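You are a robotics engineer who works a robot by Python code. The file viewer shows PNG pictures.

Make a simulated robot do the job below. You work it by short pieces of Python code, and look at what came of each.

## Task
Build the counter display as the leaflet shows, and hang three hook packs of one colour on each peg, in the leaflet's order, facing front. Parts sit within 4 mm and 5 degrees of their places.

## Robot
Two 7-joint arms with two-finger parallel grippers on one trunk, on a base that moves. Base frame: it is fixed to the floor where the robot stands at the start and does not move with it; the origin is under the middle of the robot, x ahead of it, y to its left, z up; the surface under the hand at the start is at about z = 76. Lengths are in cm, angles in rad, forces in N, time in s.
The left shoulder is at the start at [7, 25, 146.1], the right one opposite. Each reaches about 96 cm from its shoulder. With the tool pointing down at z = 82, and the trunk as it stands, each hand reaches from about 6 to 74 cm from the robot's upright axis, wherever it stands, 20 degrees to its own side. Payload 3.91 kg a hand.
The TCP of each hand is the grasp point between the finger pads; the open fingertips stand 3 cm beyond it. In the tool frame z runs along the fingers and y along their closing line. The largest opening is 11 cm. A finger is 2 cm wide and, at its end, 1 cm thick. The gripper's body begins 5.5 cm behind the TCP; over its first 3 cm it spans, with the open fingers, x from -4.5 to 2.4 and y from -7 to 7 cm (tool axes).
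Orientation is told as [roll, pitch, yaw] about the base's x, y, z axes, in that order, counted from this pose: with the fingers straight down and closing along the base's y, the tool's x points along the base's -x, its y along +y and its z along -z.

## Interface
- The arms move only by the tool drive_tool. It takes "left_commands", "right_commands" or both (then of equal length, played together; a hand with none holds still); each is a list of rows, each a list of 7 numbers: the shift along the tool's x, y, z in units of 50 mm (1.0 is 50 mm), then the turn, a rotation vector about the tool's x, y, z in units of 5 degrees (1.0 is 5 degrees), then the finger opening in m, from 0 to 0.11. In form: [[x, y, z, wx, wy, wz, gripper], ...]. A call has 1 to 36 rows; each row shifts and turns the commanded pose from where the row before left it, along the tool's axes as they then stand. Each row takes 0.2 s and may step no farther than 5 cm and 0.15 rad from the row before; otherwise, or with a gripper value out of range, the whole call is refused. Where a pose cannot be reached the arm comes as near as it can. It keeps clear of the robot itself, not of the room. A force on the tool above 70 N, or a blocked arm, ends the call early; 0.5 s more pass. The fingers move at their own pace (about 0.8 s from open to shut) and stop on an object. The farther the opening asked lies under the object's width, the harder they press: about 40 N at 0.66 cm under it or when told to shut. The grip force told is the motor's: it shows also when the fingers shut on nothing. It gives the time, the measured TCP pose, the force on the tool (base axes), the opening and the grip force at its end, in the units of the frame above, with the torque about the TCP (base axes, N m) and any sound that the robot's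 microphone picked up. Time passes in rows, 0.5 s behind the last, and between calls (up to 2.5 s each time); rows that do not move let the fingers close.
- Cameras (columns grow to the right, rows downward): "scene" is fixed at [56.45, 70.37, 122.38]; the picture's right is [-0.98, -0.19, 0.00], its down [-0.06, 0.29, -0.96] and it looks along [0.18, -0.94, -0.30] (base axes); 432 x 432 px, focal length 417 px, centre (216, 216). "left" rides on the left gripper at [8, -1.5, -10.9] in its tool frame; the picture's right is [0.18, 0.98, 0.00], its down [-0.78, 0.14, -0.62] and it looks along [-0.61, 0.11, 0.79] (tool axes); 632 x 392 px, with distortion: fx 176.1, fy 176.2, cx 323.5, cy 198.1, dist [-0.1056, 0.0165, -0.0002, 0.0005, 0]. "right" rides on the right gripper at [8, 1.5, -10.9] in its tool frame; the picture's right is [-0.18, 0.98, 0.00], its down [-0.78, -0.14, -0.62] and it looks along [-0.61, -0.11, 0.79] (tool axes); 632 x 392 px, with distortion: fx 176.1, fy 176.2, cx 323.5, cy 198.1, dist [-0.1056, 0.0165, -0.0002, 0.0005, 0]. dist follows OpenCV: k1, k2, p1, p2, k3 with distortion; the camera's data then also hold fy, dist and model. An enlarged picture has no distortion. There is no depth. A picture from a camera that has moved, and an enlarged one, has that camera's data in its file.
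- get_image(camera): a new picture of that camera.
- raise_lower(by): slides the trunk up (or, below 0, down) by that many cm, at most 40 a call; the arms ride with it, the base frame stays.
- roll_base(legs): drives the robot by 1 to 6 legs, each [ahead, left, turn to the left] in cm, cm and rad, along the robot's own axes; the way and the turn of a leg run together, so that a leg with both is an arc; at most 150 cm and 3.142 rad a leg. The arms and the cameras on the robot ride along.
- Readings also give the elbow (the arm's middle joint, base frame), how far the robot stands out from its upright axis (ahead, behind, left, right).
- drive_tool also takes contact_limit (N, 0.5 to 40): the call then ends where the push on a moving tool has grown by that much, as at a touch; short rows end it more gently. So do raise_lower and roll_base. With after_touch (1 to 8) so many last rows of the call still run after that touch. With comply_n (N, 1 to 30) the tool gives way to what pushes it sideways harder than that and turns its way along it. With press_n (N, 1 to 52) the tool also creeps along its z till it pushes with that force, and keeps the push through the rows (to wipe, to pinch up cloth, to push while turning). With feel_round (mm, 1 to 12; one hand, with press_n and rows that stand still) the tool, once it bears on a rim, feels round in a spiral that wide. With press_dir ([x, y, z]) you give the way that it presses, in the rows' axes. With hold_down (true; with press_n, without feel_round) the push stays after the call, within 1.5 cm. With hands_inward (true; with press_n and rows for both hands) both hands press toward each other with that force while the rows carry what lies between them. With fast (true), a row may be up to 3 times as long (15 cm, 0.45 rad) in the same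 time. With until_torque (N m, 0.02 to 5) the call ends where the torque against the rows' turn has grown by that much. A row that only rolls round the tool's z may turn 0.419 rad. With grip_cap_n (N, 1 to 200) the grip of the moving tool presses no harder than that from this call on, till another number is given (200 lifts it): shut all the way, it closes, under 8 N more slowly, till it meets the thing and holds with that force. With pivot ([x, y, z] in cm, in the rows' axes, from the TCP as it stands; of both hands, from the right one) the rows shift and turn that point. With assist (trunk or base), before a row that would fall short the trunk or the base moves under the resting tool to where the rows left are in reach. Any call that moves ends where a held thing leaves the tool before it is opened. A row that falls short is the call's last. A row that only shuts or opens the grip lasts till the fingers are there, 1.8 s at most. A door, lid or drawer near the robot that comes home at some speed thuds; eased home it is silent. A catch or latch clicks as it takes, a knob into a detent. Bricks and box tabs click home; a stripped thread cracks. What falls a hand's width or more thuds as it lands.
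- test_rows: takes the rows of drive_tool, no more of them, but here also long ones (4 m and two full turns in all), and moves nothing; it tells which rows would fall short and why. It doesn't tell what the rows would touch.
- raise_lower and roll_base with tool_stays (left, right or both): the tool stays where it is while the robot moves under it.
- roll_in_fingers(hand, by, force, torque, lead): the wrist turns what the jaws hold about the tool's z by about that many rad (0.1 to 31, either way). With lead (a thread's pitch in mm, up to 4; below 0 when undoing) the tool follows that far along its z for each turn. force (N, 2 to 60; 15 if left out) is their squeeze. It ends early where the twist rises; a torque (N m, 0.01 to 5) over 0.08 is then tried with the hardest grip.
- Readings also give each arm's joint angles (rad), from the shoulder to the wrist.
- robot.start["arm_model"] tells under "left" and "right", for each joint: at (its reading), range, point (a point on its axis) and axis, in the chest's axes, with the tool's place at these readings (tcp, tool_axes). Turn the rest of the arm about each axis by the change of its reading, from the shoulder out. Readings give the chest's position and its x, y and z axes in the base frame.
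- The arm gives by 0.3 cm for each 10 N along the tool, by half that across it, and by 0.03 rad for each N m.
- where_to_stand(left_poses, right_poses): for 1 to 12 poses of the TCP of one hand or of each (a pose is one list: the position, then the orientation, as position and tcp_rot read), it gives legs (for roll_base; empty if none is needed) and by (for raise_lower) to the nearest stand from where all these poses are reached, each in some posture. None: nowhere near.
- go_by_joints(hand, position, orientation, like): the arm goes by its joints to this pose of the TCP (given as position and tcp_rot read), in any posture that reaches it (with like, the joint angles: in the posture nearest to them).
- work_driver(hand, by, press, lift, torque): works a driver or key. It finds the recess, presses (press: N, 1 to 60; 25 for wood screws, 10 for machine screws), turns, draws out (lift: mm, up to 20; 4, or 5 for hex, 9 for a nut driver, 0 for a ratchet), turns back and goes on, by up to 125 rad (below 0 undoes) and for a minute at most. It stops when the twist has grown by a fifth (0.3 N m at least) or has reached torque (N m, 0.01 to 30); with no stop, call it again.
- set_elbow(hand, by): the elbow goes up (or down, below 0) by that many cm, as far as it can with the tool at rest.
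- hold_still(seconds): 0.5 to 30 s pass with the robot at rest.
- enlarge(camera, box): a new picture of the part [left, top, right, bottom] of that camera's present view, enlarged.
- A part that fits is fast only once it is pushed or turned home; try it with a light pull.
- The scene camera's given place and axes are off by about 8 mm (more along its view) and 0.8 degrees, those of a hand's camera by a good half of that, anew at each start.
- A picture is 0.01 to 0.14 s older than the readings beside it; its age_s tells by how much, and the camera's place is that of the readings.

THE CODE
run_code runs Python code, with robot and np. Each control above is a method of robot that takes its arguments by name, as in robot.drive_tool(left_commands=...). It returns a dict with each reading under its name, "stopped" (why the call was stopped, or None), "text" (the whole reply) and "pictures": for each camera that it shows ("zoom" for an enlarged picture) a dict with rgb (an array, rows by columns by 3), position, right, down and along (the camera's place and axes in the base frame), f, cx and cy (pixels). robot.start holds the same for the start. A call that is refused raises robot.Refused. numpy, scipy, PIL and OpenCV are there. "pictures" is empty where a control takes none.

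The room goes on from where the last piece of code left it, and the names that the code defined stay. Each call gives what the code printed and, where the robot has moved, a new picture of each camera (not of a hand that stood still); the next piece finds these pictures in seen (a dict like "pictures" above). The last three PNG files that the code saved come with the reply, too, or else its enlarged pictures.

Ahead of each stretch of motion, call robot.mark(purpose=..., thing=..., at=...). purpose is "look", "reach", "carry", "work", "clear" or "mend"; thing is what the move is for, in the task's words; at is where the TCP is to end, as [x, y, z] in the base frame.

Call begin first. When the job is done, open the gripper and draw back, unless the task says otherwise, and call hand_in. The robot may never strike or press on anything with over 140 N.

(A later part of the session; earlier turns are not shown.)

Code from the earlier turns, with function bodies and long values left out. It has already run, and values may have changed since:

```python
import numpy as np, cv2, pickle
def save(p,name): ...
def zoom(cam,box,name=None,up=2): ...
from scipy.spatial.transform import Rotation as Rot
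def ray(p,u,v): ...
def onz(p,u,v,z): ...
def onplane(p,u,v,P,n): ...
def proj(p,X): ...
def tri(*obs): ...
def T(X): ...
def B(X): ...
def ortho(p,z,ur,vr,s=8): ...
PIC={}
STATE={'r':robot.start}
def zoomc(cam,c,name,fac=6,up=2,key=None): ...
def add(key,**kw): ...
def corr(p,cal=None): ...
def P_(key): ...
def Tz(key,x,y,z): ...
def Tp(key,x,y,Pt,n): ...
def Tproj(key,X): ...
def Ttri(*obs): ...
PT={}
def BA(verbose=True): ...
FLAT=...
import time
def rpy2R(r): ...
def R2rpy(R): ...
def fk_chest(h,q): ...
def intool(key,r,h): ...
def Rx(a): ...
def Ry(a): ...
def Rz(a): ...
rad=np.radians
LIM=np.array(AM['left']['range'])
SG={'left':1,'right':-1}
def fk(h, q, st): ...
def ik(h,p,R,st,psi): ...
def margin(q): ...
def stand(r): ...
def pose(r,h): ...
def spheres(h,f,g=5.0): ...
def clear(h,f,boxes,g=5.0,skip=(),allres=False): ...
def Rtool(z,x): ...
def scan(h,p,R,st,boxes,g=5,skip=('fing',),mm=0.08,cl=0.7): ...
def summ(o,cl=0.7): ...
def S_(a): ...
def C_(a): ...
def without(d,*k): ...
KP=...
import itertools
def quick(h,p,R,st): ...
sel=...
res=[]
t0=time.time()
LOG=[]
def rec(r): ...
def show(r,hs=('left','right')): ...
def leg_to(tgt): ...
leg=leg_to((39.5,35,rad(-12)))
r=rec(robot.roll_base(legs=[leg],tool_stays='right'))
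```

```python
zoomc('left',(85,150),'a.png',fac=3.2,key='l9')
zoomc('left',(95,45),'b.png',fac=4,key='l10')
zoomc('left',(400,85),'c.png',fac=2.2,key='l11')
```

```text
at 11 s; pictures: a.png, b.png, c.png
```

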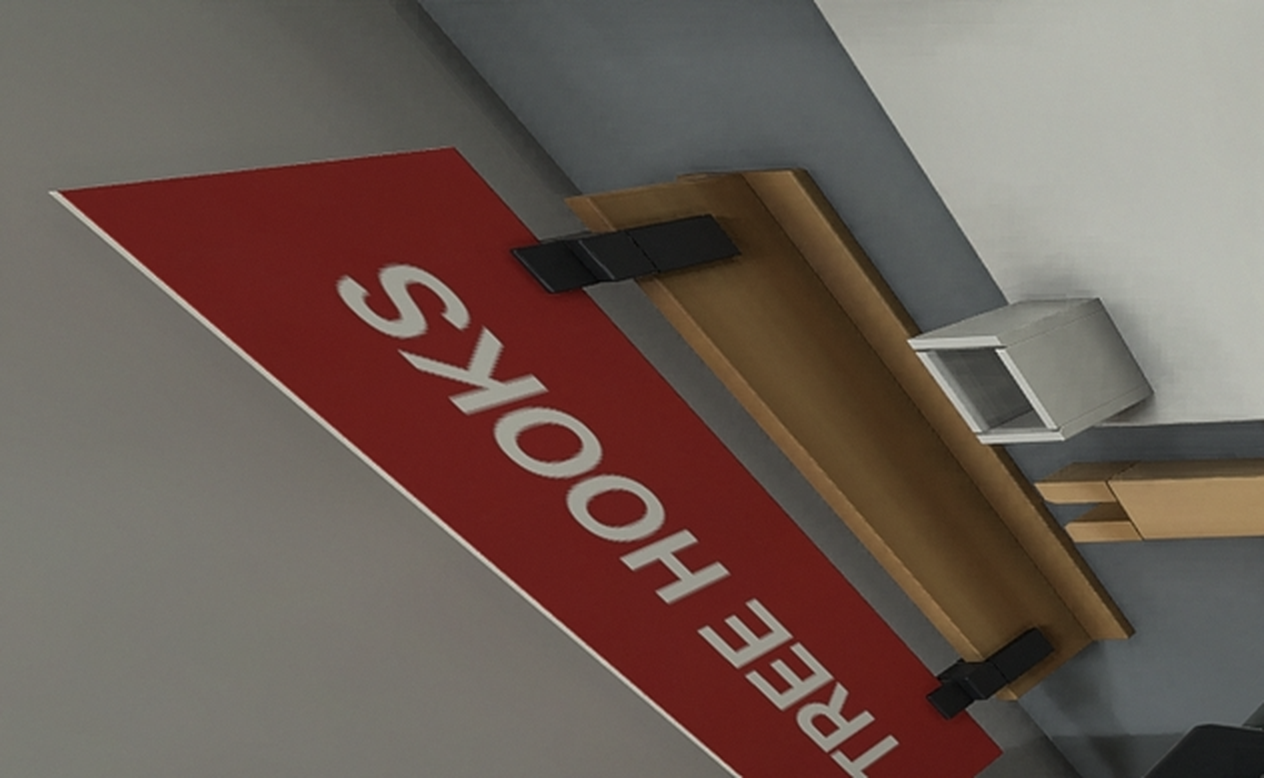

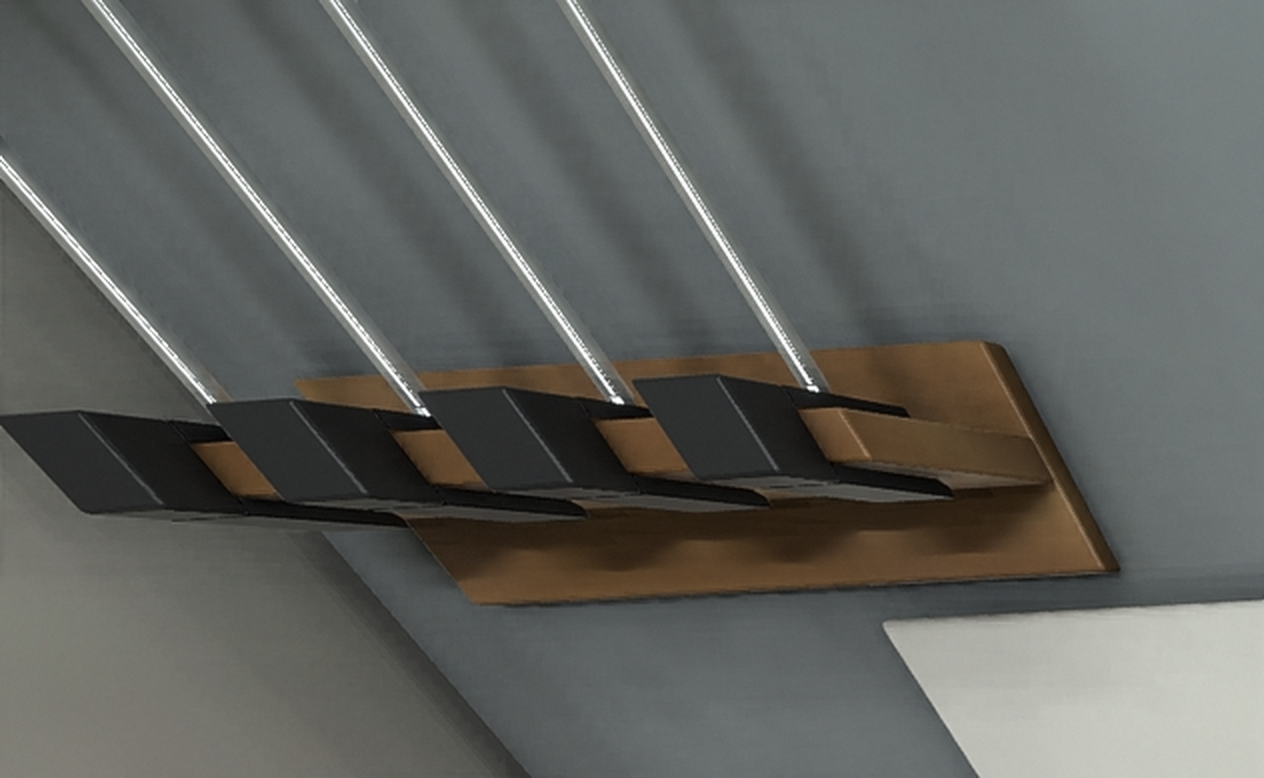

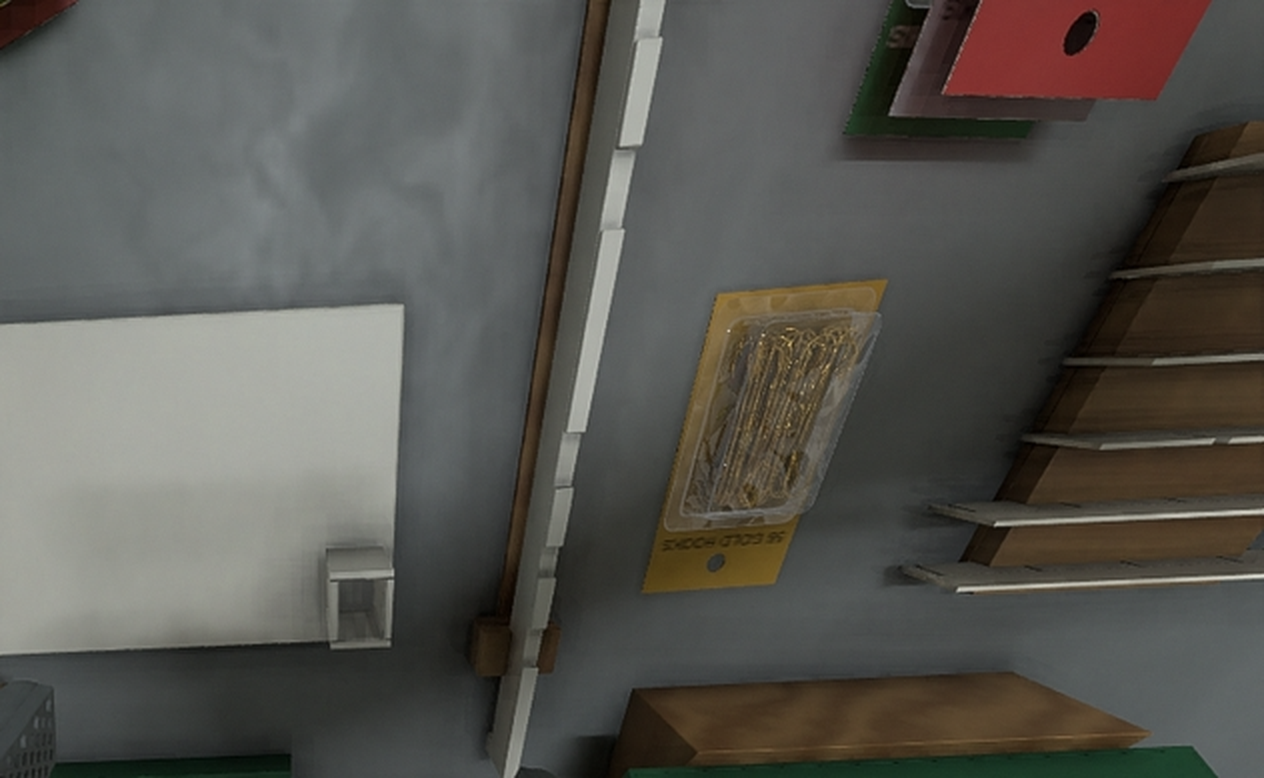

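```python
add('l6',lsTFR=(281,213),lsTFL=(475,203),lsTBL=(464,437),lsTBR=(282,444),lsBFR=(269,142),lsBFL=(441,134),r7NR=(864,500),r7NL=(911,500),r6NR=(914,229),r6NL=(966,227),r6FR=(890,381),r6FL=(939,381),r5FR=(938,131),r5FL=(986,130),wdB=(1198,564))
add('s1',lsTBL=(167,293),lsTFL=(259,333),lsTFR=(359,301),lsTBR=(268,264),lsBFL=(266,515),lsBFR=(362,484),r4NL=(293,615),r4NR=(319,605),r4FL=(113,527),r4FR=(138,518))
add('s6',r7NL=(565,574),r7NR=(592,566),r6NL=(676,629),r6NR=(703,622),r6FL=(617,597),r6FR=(643,590),r5FL=(716,648),r5FR=(742,640),r7FR=(430,488),D3FL=(382,588),D3FR=(627,521),D2FL=(376,501),D2FR=(622,435),D1FL=(368,413),D1FR=(620,350),bx1=(270,455),bx2=(243,284),bx3=(218,190),wdT=(174,482),wdB=(199,810))
add('l8',r7FR=(552,189),D3FR=(153,268),D3FL=(420,268),D2FR=(160,322),D2FL=(438,321),D1FR=(167,378),D1FL=(459,378),bx1=(876,158),bx2=(916,319),bx3=(950,420),wdT=(1056,114))
add('l7',rsTFR=(282,301),rsTFL=(416,295),rsTBL=(518,451),rsTBR=(394,457),rsBFL=(570,237),rsBBL=(654,381),o2sTF=(584,513),o2sTB=(636,600))
add('s10',o2sTF=(218,629),o2sTB=(160,614),hTN=(743,286),hBN=(728,519),hBF=(138,366),c1a=(638,641),c1b=(603,636),c2a=(211,519),c2b=(181,514))
add('l9',hTN=(58,191),hBN=(455,148),hBF=(1003,753),c1a=(711,214),c1b=(742,254),c2a=(1036,628),c2b=(1055,652))
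add('l10',p1FR=(634,380),p1FL=(718,376),p1BL=(778,473),p1BR=(696,477),p2FR=(418,392),p2FL=(504,388),p2BL=(572,485),p2BR=(488,491),p3FR=(208,403),p3FL=(294,399),p3BL=(368,497),p3BR=(284,501),p4FL=(78,411),p4BL=(163,508),p4BR=(78,512))
add('r1',p2FR=(658,186),p2FL=(749,217),p2BL=(723,273),p2BR=(633,240),p3FL=(516,125),p3BL=(496,186),p4FL=(273,35),p4BL=(251,95),p4BR=(148,55))
add('s2',p2BL=(604,337),p2FL=(647,350),p2FR=(689,337),p2BR=(646,326),p3BL=(701,303),p3FL=(743,315),p3FR=(784,303),p3BR=(741,292),p4BL=(793,270),p4FL=(836,282),p4BR=(833,260))
add('l11',B1BR=(943,94),B1BL=(1156,99),B2BL=(1086,120),B3BL=(1026,138),EBL=(776,583),EBR=(642,593),EFL=(888,279),r4NR=(602,231),r4NL=(624,229),r4FR=(568,432),r4FL=(585,431))
add('s9',B1BL=(401,467),B1BR=(739,353),B2BL=(409,586),B3BL=(416,703),EBL=(121,352),EBR=(415,250),EFL=(453,562))
FLAT[0]+=['lsTBL','lsTFL','lsTFR','lsTBR']; FLAT[1]+=['lsBFL','lsBFR']; FLAT[3]+=['o2sTF','o2sTB']; FLAT[5]+=['B3BL','EBL','EBR','EFL','D3FL','D3FR']
sd=BA()
for n in sd: print(n,PT[n],sd[n])
```

```text
rms 0.5351907138397668
scene [ 0.02 -0.28 -0.02] [-0.3  -0.19  0.69] sd [0.05 0.16 0.06] [0.38 0.28 0.53]
left [ 0.26  0.79 -0.35] [0.04 0.2  0.43] sd [0.05 0.11 0.13] [0.22 0.19 0.24]
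right [ 0.03 -0.1  -0.18] [-0.36  0.12  0.38] sd [0.13 0.16 0.14] [0.11 0.17 0.21]
  outlier r1 rsTFR [ 0.85 -5.48] 2.9
  outlier r1 rsTFL [ 3.02 -4.47] 2.8
  outlier r1 rsTBL [-1.26  4.84] 2.7
  outlier s10 o2sTB [-4.69 -3.71] 3.4
rsTBL [91.5  -8.14 81.33] [0.15 0.13 0.3 ]
rsTFL [88.13 -8.15 81.34] [0.14 0.12 0.3 ]
rsTFR [ 88.17 -11.05  81.35] [0.14 0.12 0.3 ]
rsTBR [ 91.55 -11.02  81.34] [0.15 0.13 0.3 ]
rsBBL [91.5  -8.14 76.89] [0.15 0.13 0.31]
rsBFL [88.12 -8.17 76.89] [0.14 0.12 0.31]
rsBFR [ 88.16 -11.05  76.89] [0.14 0.12 0.31]
p1BL [76.79 -6.53 82.07] [0.1  0.11 0.29]
p1FL [75.45 -6.55 82.06] [0.1  0.1  0.29]
p1FR [75.48 -8.25 82.05] [0.09 0.1  0.29]
p1BR [76.81 -8.24 82.06] [0.1  0.1  0.29]
o1TBL [57.24 51.43 77.93] [0.23 0.33 0.3 ]
o1TFL [54.79 51.39 77.93] [0.23 0.33 0.3 ]
o1BFL [54.77 51.36 76.05] [0.23 0.33 0.31]
o1sTF [54.86 34.36 77.93] [0.18 0.25 0.3 ]
o1sTB [57.37 34.36 77.93] [0.18 0.25 0.3 ]
o1sBF [54.86 34.36 76.05] [0.18 0.25 0.31]
o1eTF [54.88 31.56 77.94] [0.17 0.24 0.3 ]
o1eBF [54.85 31.56 76.04] [0.17 0.24 0.31]
o1eTB [57.43 31.56 77.94] [0.17 0.24 0.3 ]
rlNL [60.39 34.25 80.49] [0.18 0.25 0.3 ]
rlNR [60.34 33.56 80.51] [0.18 0.25 0.3 ]
B3FR [62.05 44.24 76.  ] [0.21 0.3  0.31]
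A1FL [58.69 11.87 80.58] [0.11 0.16 0.3 ]
A1FR [60.77  5.23 80.66] [0.11 0.14 0.3 ]
A1BL [70.24 15.55 80.55] [0.13 0.18 0.3 ]
A1BR [72.4   8.92 80.6 ] [0.12 0.16 0.3 ]
A1H [70.1  11.83 80.61] [0.12 0.17 0.3 ]
A2FL [58.67 11.86 78.28] [0.11 0.16 0.3 ]
A2FR [60.81  5.18 78.28] [0.1  0.13 0.3 ]
A2BL [70.2  15.58 78.27] [0.14 0.19 0.31]
A3FL [58.66 11.86 75.98] [0.11 0.16 0.3 ]
A3FR [60.79  5.19 75.99] [0.1  0.13 0.3 ]
A3BL [70.22 15.56 75.99] [0.13 0.18 0.31]
shFL [ 98.17  36.84 108.71] [0.29 0.3  0.27]
lfBL [ 98.99  33.19 109.37] [0.3  0.29 0.27]
shFR [ 98.74 -22.7  108.71] [0.29 0.2  0.27]
tbFR [ 53.67 -24.7   76.04] [0.11 0.12 0.31]
lsTFR [87.89 23.85 81.34] [0.19 0.23 0.3 ]
lsTFL [87.86 26.7  81.34] [0.19 0.25 0.3 ]
lsTBL [91.32 26.73 81.33] [0.2  0.25 0.3 ]
lsTBR [91.32 23.85 81.33] [0.2  0.24 0.3 ]
lsBFR [87.89 23.88 76.89] [0.19 0.24 0.31]
lsBFL [87.87 26.7  76.89] [0.19 0.25 0.31]
r7NR [93.01 33.6  80.37] [0.22 0.28 0.3 ]
r7NL [93.01 34.35 80.4 ] [0.22 0.28 0.3 ]
r6NR [88.73 33.59 80.35] [0.21 0.27 0.3 ]
r6NL [88.7  34.34 80.42] [0.21 0.28 0.3 ]
r6FR [91.01 33.62 80.42] [0.22 0.28 0.3 ]
r6FL [91.   34.36 80.48] [0.22 0.28 0.3 ]
r5FR [87.32 33.62 80.4 ] [0.21 0.27 0.3 ]
r5FL [87.31 34.31 80.42] [0.21 0.28 0.3 ]
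wdB [96.35 41.94 75.9 ] [0.25 0.32 0.31]
r4NL [77.05 34.24 80.43] [0.19 0.27 0.3 ]
r4NR [77.1  33.52 80.41] [0.19 0.26 0.3 ]
r4FL [83.01 34.32 80.43] [0.2  0.27 0.3 ]
r4FR [83.04 33.65 80.43] [0.2  0.27 0.3 ]
r7FR [99.69 33.72 80.38] [0.24 0.29 0.3 ]
D3FL [104.68  32.28  75.99] [0.25 0.29 0.31]
D3FR [104.41  25.35  75.98] [0.24 0.27 0.31]
D2FL [104.75  32.27  78.22] [0.26 0.29 0.31]
D2FR [104.49  25.34  78.25] [0.25 0.27 0.31]
D1FL [104.8   32.3   80.49] [0.26 0.29 0.3 ]
D1FR [104.46  25.32  80.53] [0.25 0.27 0.3 ]
bx1 [97.46 39.   83.18] [0.24 0.31 0.29]
bx2 [98.81 38.62 86.74] [0.25 0.31 0.29]
bx3 [99.63 38.61 88.72] [0.25 0.31 0.29]
wdT [96.35 41.93 83.61] [0.25 0.32 0.29]
o2sTF [ 94.5  -10.98  77.93] [0.17 0.14 0.3 ]
o2sTB [ 96.95 -11.07  77.92] [0.18 0.15 0.3 ]
hTN [ 82.47 -18.3   88.98] [0.11 0.13 0.29]
hBN [ 82.47 -18.26  82.43] [0.12 0.13 0.3 ]
hBF [104.28 -17.96  82.46] [0.25 0.23 0.31]
c1a [ 84.81 -17.61  78.46] [0.13 0.14 0.31]
c1b [ 86.01 -17.68  78.36] [0.14 0.14 0.31]
c2a [100.71 -17.45  78.49] [0.22 0.21 0.32]
c2b [102.08 -17.64  78.3 ] [0.23 0.21 0.32]
p2FR [ 75.5  -12.38  82.09] [0.09 0.09 0.29]
p2FL [ 75.49 -10.71  82.07] [0.09 0.09 0.29]
p2BL [ 76.85 -10.72  82.09] [0.1  0.1  0.29]
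p2BR [ 76.86 -12.42  82.07] [0.09 0.09 0.29]
p3FR [ 75.5  -16.54  82.04] [0.09 0.1  0.3 ]
p3FL [ 75.52 -14.91  82.03] [0.09 0.08 0.3 ]
p3BL [ 76.88 -14.9   82.07] [0.09 0.08 0.3 ]
p3BR [ 76.89 -16.66  82.04] [0.09 0.11 0.3 ]
p4FL [ 75.55 -19.02  82.12] [0.08 0.07 0.29]
p4BL [ 76.93 -19.1   82.08] [0.09 0.08 0.3 ]
p4BR [ 76.91 -20.82  82.07] [0.09 0.07 0.3 ]
B1BR [74.26 43.59 80.61] [0.21 0.3  0.3 ]
B1BL [74.58 50.51 80.63] [0.23 0.33 0.3 ]
B2BL [74.56 50.53 78.31] [0.23 0.33 0.3 ]
B3BL [74.56 50.55 75.99] [0.23 0.33 0.31]
EBL [90.55 47.8  75.99] [0.25 0.34 0.31]
EBR [90.77 40.8  75.99] [0.24 0.31 0.31]
EFL [78.46 47.39 76.  ] [0.23 0.32 0.31]
at 11 s; pictures: none, as the robot has not moved
```

```python
from scipy.interpolate import CubicSpline, PchipInterpolator
from scipy.spatial.transform import Slerp
def rv(R): return Rot.from_matrix(R).as_rotvec()
def RV(v): return Rot.from_rotvec(v).as_matrix()
def jac(h,f):
    o=[f['S']]*3+[f['E']]+[f['W']]*3
    return np.array([np.r_[np.cross(a,f['p']-c)/100,a] for a,c in zip(f['ax'],o)]).T
def track(h,q,p,R,st,it=4):
    for _ in range(it):
        f=fk(h,q,st); J=jac(h,f); e=np.r_[(p-f['p'])/100,rv(R@f['R'].T)]
        w=np.ones(7)
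        for k in range(3):
            Jw=J*w; dq=w*(Jw.T@np.linalg.solve(Jw@Jw.T+1e-5*np.eye(6),e))
            bad=((q+dq<LIM[:,0]+0.01)&(dq<0))|((q+dq>LIM[:,1]-0.01)&(dq>0))
            if not (bad&(w>0)).any(): break
            w[bad]=0
        q=q+dq
    return q
def dense(start,wps,blend=3.0):
    # polyline in pose space with rounded corners; wps: (p,R,gap[,speed[,blend]])
    P=[np.array(start[0],float)];Rs=[start[1]];G=[start[2]];Sp=[1.];Bl=[0]
    for w in wps:
        P.append(np.array(w[0],float));Rs.append(w[1]);G.append(w[2]);Sp.append(w[3] if len(w)>3 else 1.);Bl.append(w[4] if len(w)>4 else blend)
    n=len(P)-1; dP=[P[i+1]-P[i] for i in range(n)]; dR=[rv(Rs[i+1]@Rs[i].T) for i in range(n)]
    L=np.array([max(np.linalg.norm(dP[i]),np.linalg.norm(dR[i])*30,abs(G[i+1]-G[i])*0.3,1e-3) for i in range(n)])
    c=np.r_[0,np.cumsum(L)]; b=[0]+[min(Bl[i],0.49*L[i-1],0.49*L[i]) for i in range(1,n)]+[0]
    def ramp(x,b_): return max(x,0) if b_<1e-6 or abs(x)>=b_ else (x+b_)**2/(4*b_)
    def at(s):
        p=P[0].copy();R=Rs[0];g=G[0];sp=0;ws=0
        for i in range(n):
            a=(ramp(s-c[i],b[i])-ramp(s-c[i+1],b[i+1]))/L[i]
            p=p+a*dP[i]; R=RV(a*dR[i])@R; g+=a*(G[i+1]-G[i])
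        return p,R,g
    ss=np.linspace(0,c[-1],300); sp=np.array([Sp[min(np.searchsorted(c,s,side='right'),n)] for s in ss])
    return at,ss,sp
VMAX=3.6; ACC=1.1
def timing(at,ss,sp):
    v=np.minimum(VMAX*sp,np.sqrt(2*ACC*np.minimum(ss,ss[-1]-ss))+0.15); ds=ss[1]-ss[0]
    for i in range(1,len(v)): v[i]=min(v[i],np.sqrt(v[i-1]**2+2*ACC*ds))
    for i in range(len(v)-2,-1,-1): v[i]=min(v[i],np.sqrt(v[i+1]**2+2*ACC*ds))
    return np.r_[0,np.cumsum(ds/((v[1:]+v[:-1])/2))]
GAP={'left':11.,'right':11.}
def cur(h): return pose(STATE['r'],h)+(GAP[h],)
def plan(start=None,N=None,**hands):
    D={h:dense(start[h] if start else cur(h),w) for h,w in hands.items()}; Tm={h:timing(*D[h]) for h in D}
    N=N or max(2,int(np.ceil(max(t[-1] for t in Tm.values()))))
    return {h:[D[h][0](np.interp(k/N*Tm[h][-1],Tm[h],D[h][1])) for k in range(N+1)] for h in D}
def rows(ps):
    out=[]
    for (p0,Ra,_),(p1,Rb,g) in zip(ps[:-1],ps[1:]):
        out.append([float(a) for a in np.r_[Ra.T@(p1-p0)/5,rv(Ra.T@Rb)/rad(5),min(max(g,0),11)/100]])
    return out
def sim(pl,boxes,skip=(),q0=None,st=None,every=0,held=None):
    st=st or stand(STATE['r']); out={}; F={}
    for h,ps in pl.items():
        q=np.array(q0[h] if q0 else STATE['r'][h+'_joint angles'],float); worst={}; mm=9; F[h]=[];err=0
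        for k,(p,R,g) in enumerate(ps):
            if k:
                pp,Rp,_=ps[k-1]
                for a in (0.33,0.66): q=track(h,q,pp+a*(p-pp),RV(a*rv(R@Rp.T))@Rp,st,1)
            q=track(h,q,p,R,st,3); f=fk(h,q,st); F[h].append((f,g)); mm=min(mm,margin(q)); err=max(err,np.linalg.norm(f['p']-p))
            D,Nn,names=clear(h,f,boxes,g,skip,True)
            for j,nm in enumerate(names):
                i=D[:,j].argmin()
                if D[i,j]<worst.get(nm,(99,))[0]: worst[nm]=(round(float(D[i,j]),1),Nn[i],k)
            if held is not None and h in held:
                Ph=p+held[h]@R.T
                for nm in names:
                    d=np.maximum(np.array(boxes[nm][0])-Ph,Ph-np.array(boxes[nm][1])); dd=(np.linalg.norm(np.maximum(d,0),axis=1)+np.minimum(d.max(1),0)).min()
                    if dd<worst.get('held-'+nm,(99,))[0]: worst['held-'+nm]=(round(float(dd),1),'',k)
            if every and k%every==0: print('   ',k,p,q,f['E'])
        print(h,'rows',len(ps)-1,'margin',round(mm,2),'err',round(err,2),'q',q,'E',f['E'],{k:v for k,v in sorted(worst.items(),key=lambda x:x[1][0]) if v[0]<3})
        out[h]=q
    # arm to arm
    for h in SG:
        if h not in F: F[h]=[(fk(h,STATE['r'][h+'_joint angles'] if not q0 else q0[h],st),GAP[h])]*len(next(iter(F.values()))); out[h]=np.array(STATE['r'][h+'_joint angles'] if not q0 else q0[h])
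    dm=99
    for (fa,ga),(fb,gb) in zip(F['left'],F['right']):
        Pa,Ra,_=spheres('left',fa,ga);Pb,Rb,_=spheres('right',fb,gb)
        dm=min(dm,(np.linalg.norm(Pa[:,None]-Pb[None],axis=2)-Ra[:,None]-Rb[None]).min())
    print('arm-arm',round(dm,1))
    return out
def run(pl,**kw):
    rw={h+'_commands':rows(ps) for h,ps in pl.items()}; n=len(next(iter(rw.values())))
    k=int(np.ceil(n/36)); m=int(np.ceil(n/k))
    for i in range(0,n,m):
        r=rec(robot.drive_tool(**{a:b[i:i+m] for a,b in rw.items()},**kw))
        if r['stopped']: break
    for h,ps in pl.items():
        GAP[h]=ps[-1][2]; p,R=pose(r,h); print(h,'off',p-ps[-1][0],np.degrees(rv(R@ps[-1][1].T)))
    show(r,tuple(pl)); 
    ex=[l for l in r['text'].split('\n') if not l.startswith(('t:','left_','right_','trunk','robot x','stands','chest'))]
    if ex: print(ex)
    return r
# test the null-space guess on the drive just made
q=np.array(robot.start['right_joint angles']); s0=np.array(stand(robot.start)); s1=np.array(stand(STATE['r'])); p0,Ra=pose(robot.start,'right');p1,Rb=pose(STATE['r'],'right')
for a in np.linspace(0,1,40):
    an=a*leg[2]; d=Rz(s0[2]+an/2)@np.array([leg[0],leg[1],0])*a*(np.sinc(an/2/np.pi))
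    q=track('right',q,p0,Ra,(s0[0]+d[0],s0[1]+d[1],s0[2]+an,146.05))
print(q,STATE['r']['right_joint angles'])
ZT=76.0
BOX={'wallR':([15,-60,0],[130,-25,250]),'wallL':([-100,101,0],[130,130,250]),'wallB':([120,-60,0],[150,130,250]),'table':([53.4,-25,70],[120,101,ZT]),
 'shelf':([98.2,-22.8,106.9],[120,36.9,108.7]),'brkL':([100,31.5,104.9],[120,35,106.9]),'brkR':([100,-21,104.9],[120,-18,106.9]),'leaf':([99,-10,108.7],[120,33.3,114]),'leaf2':([100.3,-10,114],[120,33.3,138]),
 'base':([78.5,-11.7,ZT],[92.7,27.4,76.9]),'sockL':([87.85,23.85,ZT],[91.35,26.75,81.35]),'sockR':([88.1,-11.05,ZT],[91.55,-8.1,81.35]),'tray':([99.8,-7,ZT],[115,21.6,78.7]),
 'lid':([97.4,38.6,ZT],[120,68,88.8]),'wedge':([96.3,41.9,ZT],[120,65,83.7]),'divid':([73,55,ZT],[92,80,82]),'box':([53,72,ZT],[72,100,83.5]),
 'hdr':([82.4,-18.9,ZT],[104.4,-17.4,89.05]),'pegs':([67.4,-22,ZT],[77.9,-5.5,82.1]),'railH':([60.3,33.5,ZT],[99.7,34.4,80.5]),'railS':([66,31.6,ZT],[94,36.3,78.8]),
 'A':([58.6,5.1,ZT],[72.4,15.6,83]),'B':([62,43.6,ZT],[74.6,51.2,83]),'C':([55,59,ZT],[69,69.5,83]),'D':([104.4,24.9,ZT],[116.7,32.3,83]),'E':([78.4,40.4,ZT],[90.8,47.8,78.4])}
st=list(stand(STATE['r'])); st[3]-=6
S={h:(cur(h)[0]-[0,0,6],cur(h)[1],11.) for h in SG}
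Rp2=Rtool([0,S_(22),-C_(22)],[0,1,0]); Rp1=Rtool([0,S_(25),-C_(25)],[0,1,0])
wr=[([84,-3,88],Rp2,3.6,1,8),([95.7,-5.2,83.3],Rp2,3.4)]
wl=[([56.1,39.8,86],Rp1,4.5)]
pl=plan(start=S,left=wl,right=wr); q=sim(pl,BOX,st=st,every=4)
```

```text
[-0.33  0.25  0.31  2.2   0.35 -1.92 -0.96] [-0.34, 0.25, 0.314, 2.21, 0.353, -1.925, -0.946]
    0 [88.07 22.03 94.96] [ 0.52  0.09 -0.89  1.58  0.47 -1.84  0.93] [ 72.93  54.77 105.96]
    4 [85.5  23.46 94.24] [ 0.49  0.13 -0.93  1.64  0.49 -1.87  0.88] [ 72.25  56.33 105.47]
    8 [79.32 26.89 92.51] [ 0.44  0.21 -1.04  1.76  0.53 -1.93  0.75] [ 70.77  59.8  104.71]
    12 [72.89 30.47 90.71] [ 0.39  0.28 -1.17  1.87  0.54 -1.96  0.62] [ 69.41  62.92 104.36]
    16 [66.46 34.04 88.9 ] [ 0.36  0.33 -1.33  1.94  0.52 -1.99  0.5 ] [ 68.2   65.33 104.25]
    20 [60.04 37.61 87.1 ] [ 0.36  0.37 -1.54  1.99  0.49 -2.    0.42] [ 67.96  66.71 104.47]
    24 [56.31 39.68 86.06] [ 0.36  0.37 -1.67  2.    0.48 -2.    0.38] [ 67.85  66.87 104.47]
left rows 25 margin 0.01 err 0.0 q [ 0.36  0.37 -1.68  2.    0.48 -2.    0.37] E [ 67.83  66.87 104.46] {}
    0 [ 61.09 -11.2   95.  ] [-0.33  0.25  0.31  2.2   0.35 -1.92 -0.95] [ 27.88   0.82 102.99]
    4 [ 64.19 -10.09  94.05] [-0.23  0.23  0.25  2.12  0.31 -1.99 -0.65] [ 31.96   1.   101.77]
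    8 [69.17 -8.31 92.53] [-0.1   0.33  0.09  1.96  0.47 -1.99  0.01] [ 35.96  -3.69 102.29]
    12 [74.14 -6.53 91.01] [ 0.02  0.26  0.07  1.81  0.48 -2.    0.46] [ 41.24  -2.   101.46]
    16 [79.11 -4.75 89.49] [ 0.13  0.11  0.15  1.66  0.38 -1.98  0.81] [ 46.68   2.72 100.89]
    20 [85.04 -3.47 87.53] [ 0.25 -0.01  0.24  1.48  0.28 -1.88  1.13] [ 52.29   6.12 101.76]
    24 [95.06 -5.08 83.56] [ 0.52  0.01  0.24  0.97  0.24 -1.65  1.14] [ 61.61   2.89 106.31]
right rows 25 margin 0.01 err 0.0 q [ 0.54  0.02  0.23  0.93  0.24 -1.63  1.14] E [ 62.3    2.59 106.8 ] {'shelf': (1.7, 'wrist', 24), 'tray': (2.3, 'fing', 25), 'sockR': (2.9, 'fing', 24)}
arm-arm 15.1
at 11 s; pictures: none, as the robot has not moved
```

```python
Rmid=Rtool([0,S_(6),-C_(6)],[-0.35,1,0])
wr=[([80,-3.5,87.5],Rmid,3.6,1,8),([95.7,-5.2,83.3],Rp2,3.4)]
wl=[([66,34,86.5],Rtool([0,S_(10),-C_(10)],[-0.4,1,0]),5,1,8),([56.1,38.8,84],Rp1,4.5)]
pl=plan(start=S,left=wl,right=wr); q=sim(pl,BOX,st=st)
robot.mark(purpose='reach',thing='posts',at=list(B([95.7,-5.2,83.3])))
r=rec(robot.raise_lower(by=-6)); show(r)
pl=plan(left=wl,right=wr); q=sim(pl,BOX)
r=run(pl)
```

```text
left rows 23 margin 0.03 err 0.0 q [ 0.3   0.35 -1.62  1.93  0.41 -1.98  0.3 ] E [ 65.61  66.49 103.46] {'railH': (2.1, 'fing', 17)}
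right rows 23 margin 0.04 err 0.0 q [ 0.65 -0.18  0.72  0.93 -0.24 -1.63  0.89] E [ 66.54   8.93 109.34] {'shelf': (1.6, 'wrist', 22), 'tray': (2.3, 'fing', 23), 'pegs': (2.3, 'fing', 17), 'sockR': (2.7, 'fing', 21)}
arm-arm 4.0
t 12.4 stopped: None stand [ 39.49  34.71 -12.98 140.12]
left [88.02 21.95 95.02] z [-0.002, 0.003, -1.0] x [-0.974, 0.225, 0.003] gap 11.01 gf 0.2 F [-0.3 -0.6 -0.2] Tq [-0.03  0.02  0.  ] 
    q [0.515, 0.094, -0.894, 1.597, 0.468, -1.841, 0.941] E [ 72.85  54.99 105.98]
right [ 61.13 -11.11  95.07] z [-0.002, -0.0, -1.0] x [-0.814, -0.581, 0.002] gap 10.99 gf 0.1 F [-0.46 -0.22  0.7 ] Tq [0.01 0.01 0.01] 
    q [-0.34, 0.25, 0.314, 2.21, 0.353, -1.925, -0.946] E [ 28.07   0.81 102.99]
left rows 23 margin 0.03 err 0.0 q [ 0.3   0.35 -1.62  1.92  0.41 -1.98  0.3 ] E [ 65.57  66.49 103.55] {'railH': (2.1, 'fing', 17)}
right rows 23 margin 0.04 err 0.0 q [ 0.65 -0.18  0.72  0.92 -0.24 -1.62  0.9 ] E [ 66.5    8.81 109.49] {'shelf': (1.6, 'wrist', 22), 'tray': (2.3, 'fing', 23), 'pegs': (2.3, 'fing', 17), 'sockR': (2.7, 'fing', 21)}
arm-arm 4.0
left off [-0.    0.07 -0.11] [-0.19 -0.05  0.11]
right off [0.02 0.03 0.09] [0.   0.   0.13]
t 18.1 stopped: None stand [ 39.62  34.81 -12.98 140.03]
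left [56.1  38.87 83.89] z [0.0, 0.42, -0.908] x [-0.002, 0.908, 0.42] gap 4.65 gf 0.0 F [-0.48 -0.36 -0.1 ] Tq [-0.01 -0.01  0.01] 
    q [0.29, 0.353, -1.621, 1.929, 0.394, -1.981, 0.302] E [ 65.2   66.76 103.48]
right [95.72 -5.17 83.39] z [-0.001, 0.375, -0.927] x [-0.002, 0.927, 0.375] gap 3.48 gf 0.0 F [-0.26  0.68  0.3 ] Tq [-0.01  0.03 -0.01] 
    q [0.579, -0.105, 0.499, 0.955, -0.024, -1.653, 0.998] E [ 64.12   6.79 107.51]
["left joints allow a turn about the tool's z of: [4.014, -2.793]", "right joints allow a turn about the tool's z of: [2.269, -4.363]"]
at 18 s; pictures: scene, right, left
```

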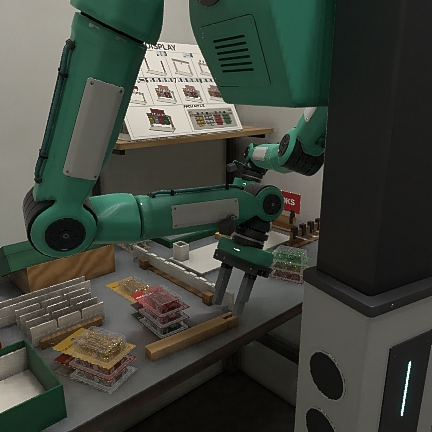

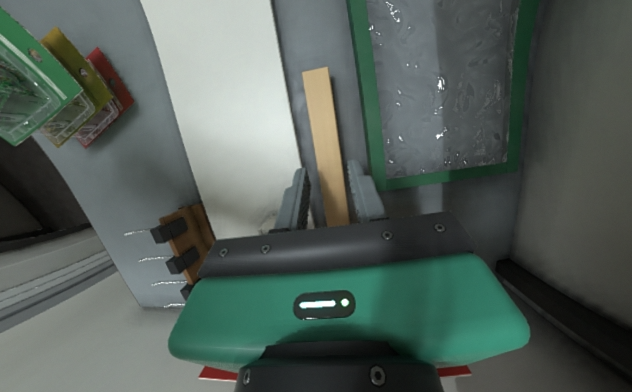

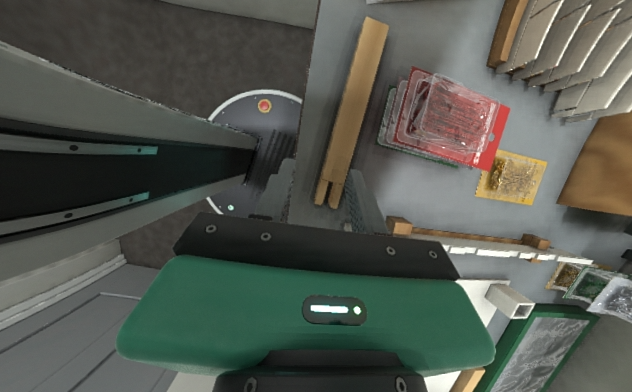

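```python
PIC['l12']=dict(seen['left'],cam='left',up=2); PIC['r12']=dict(seen['right'],cam='right',up=2)
zoomc('left',(335,185),'a.png',fac=5,key='l13')
zoomc('left',(440,95),'b.png',fac=2.3,key='l14')
zoomc('left',(550,285),'c.png',fac=4,key='l15')
```

```text
at 18 s; pictures: a.png, b.png, c.png
```

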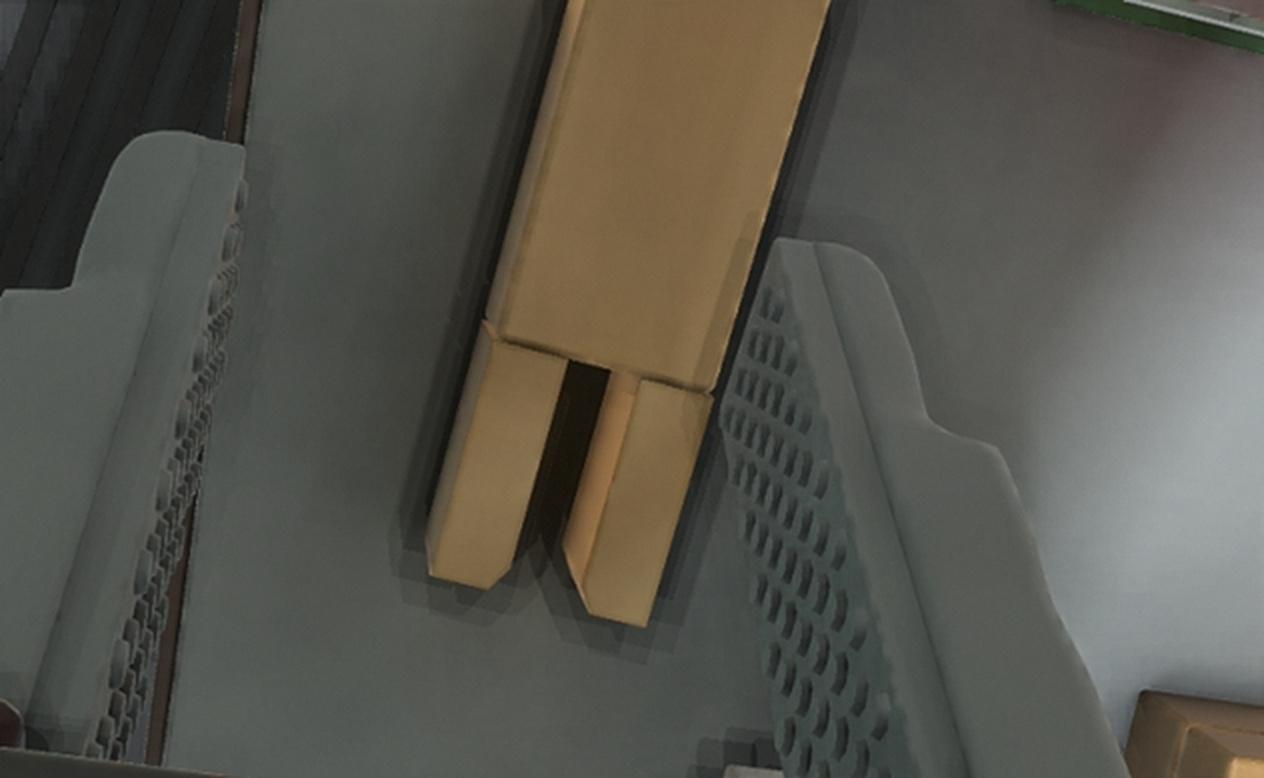

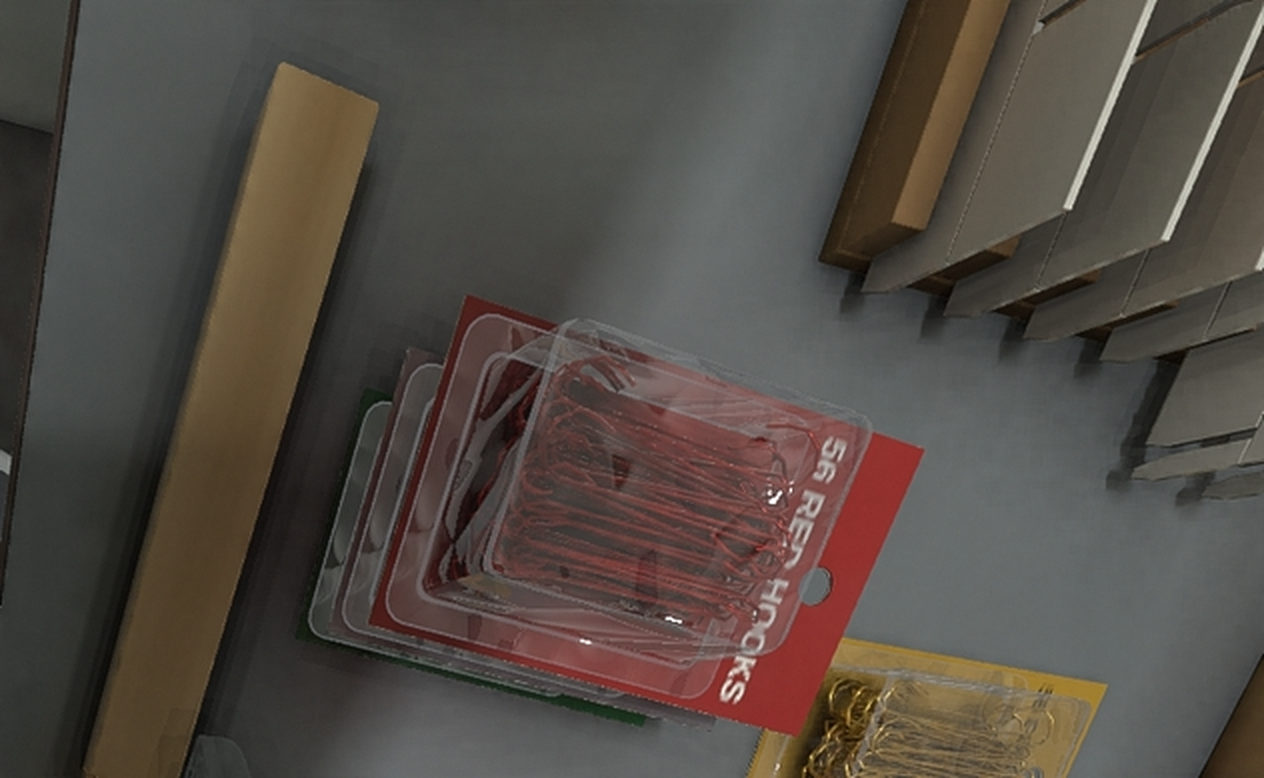

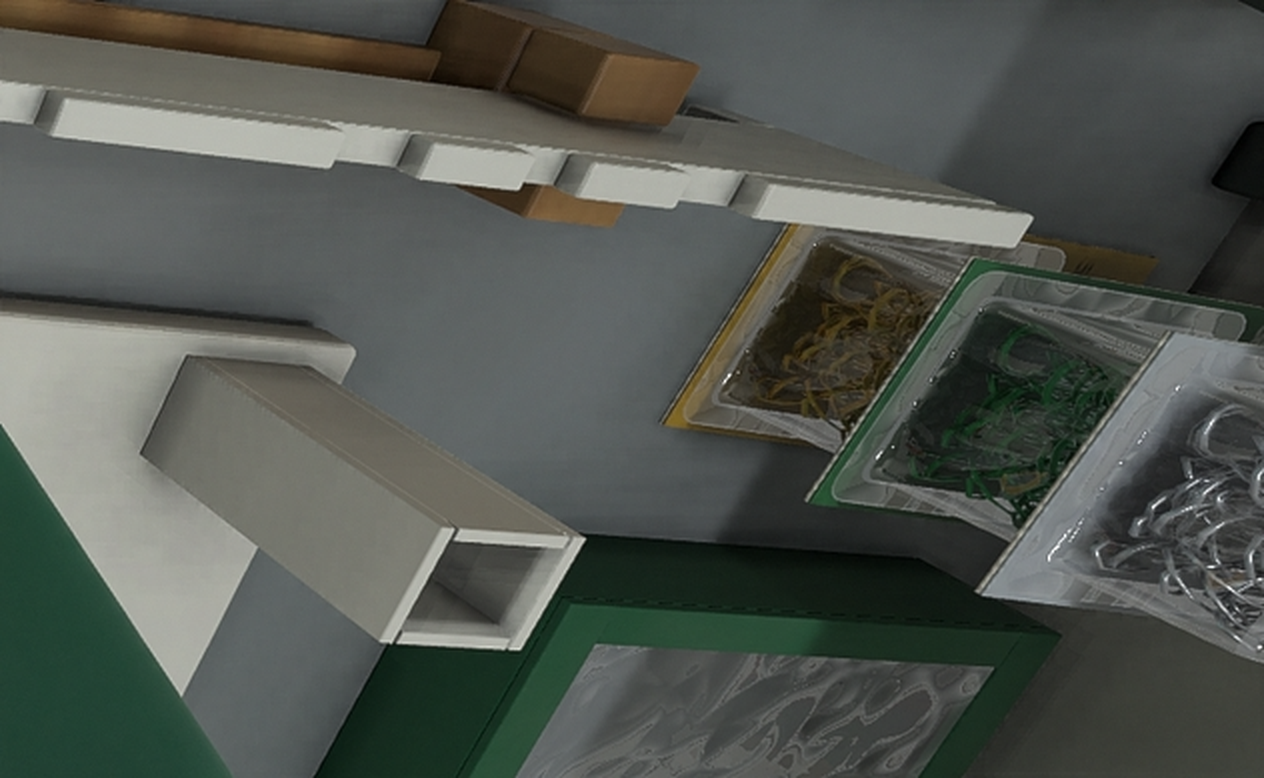

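```python
zoomc('right',(325,130),'a.png',fac=2.8,key='r13')
zoomc('right',(75,90),'b.png',fac=4,key='r14')
zoomc('right',(185,245),'c.png',fac=4,key='r15')
```

```text
at 18 s; pictures: a.png, b.png, c.png
```

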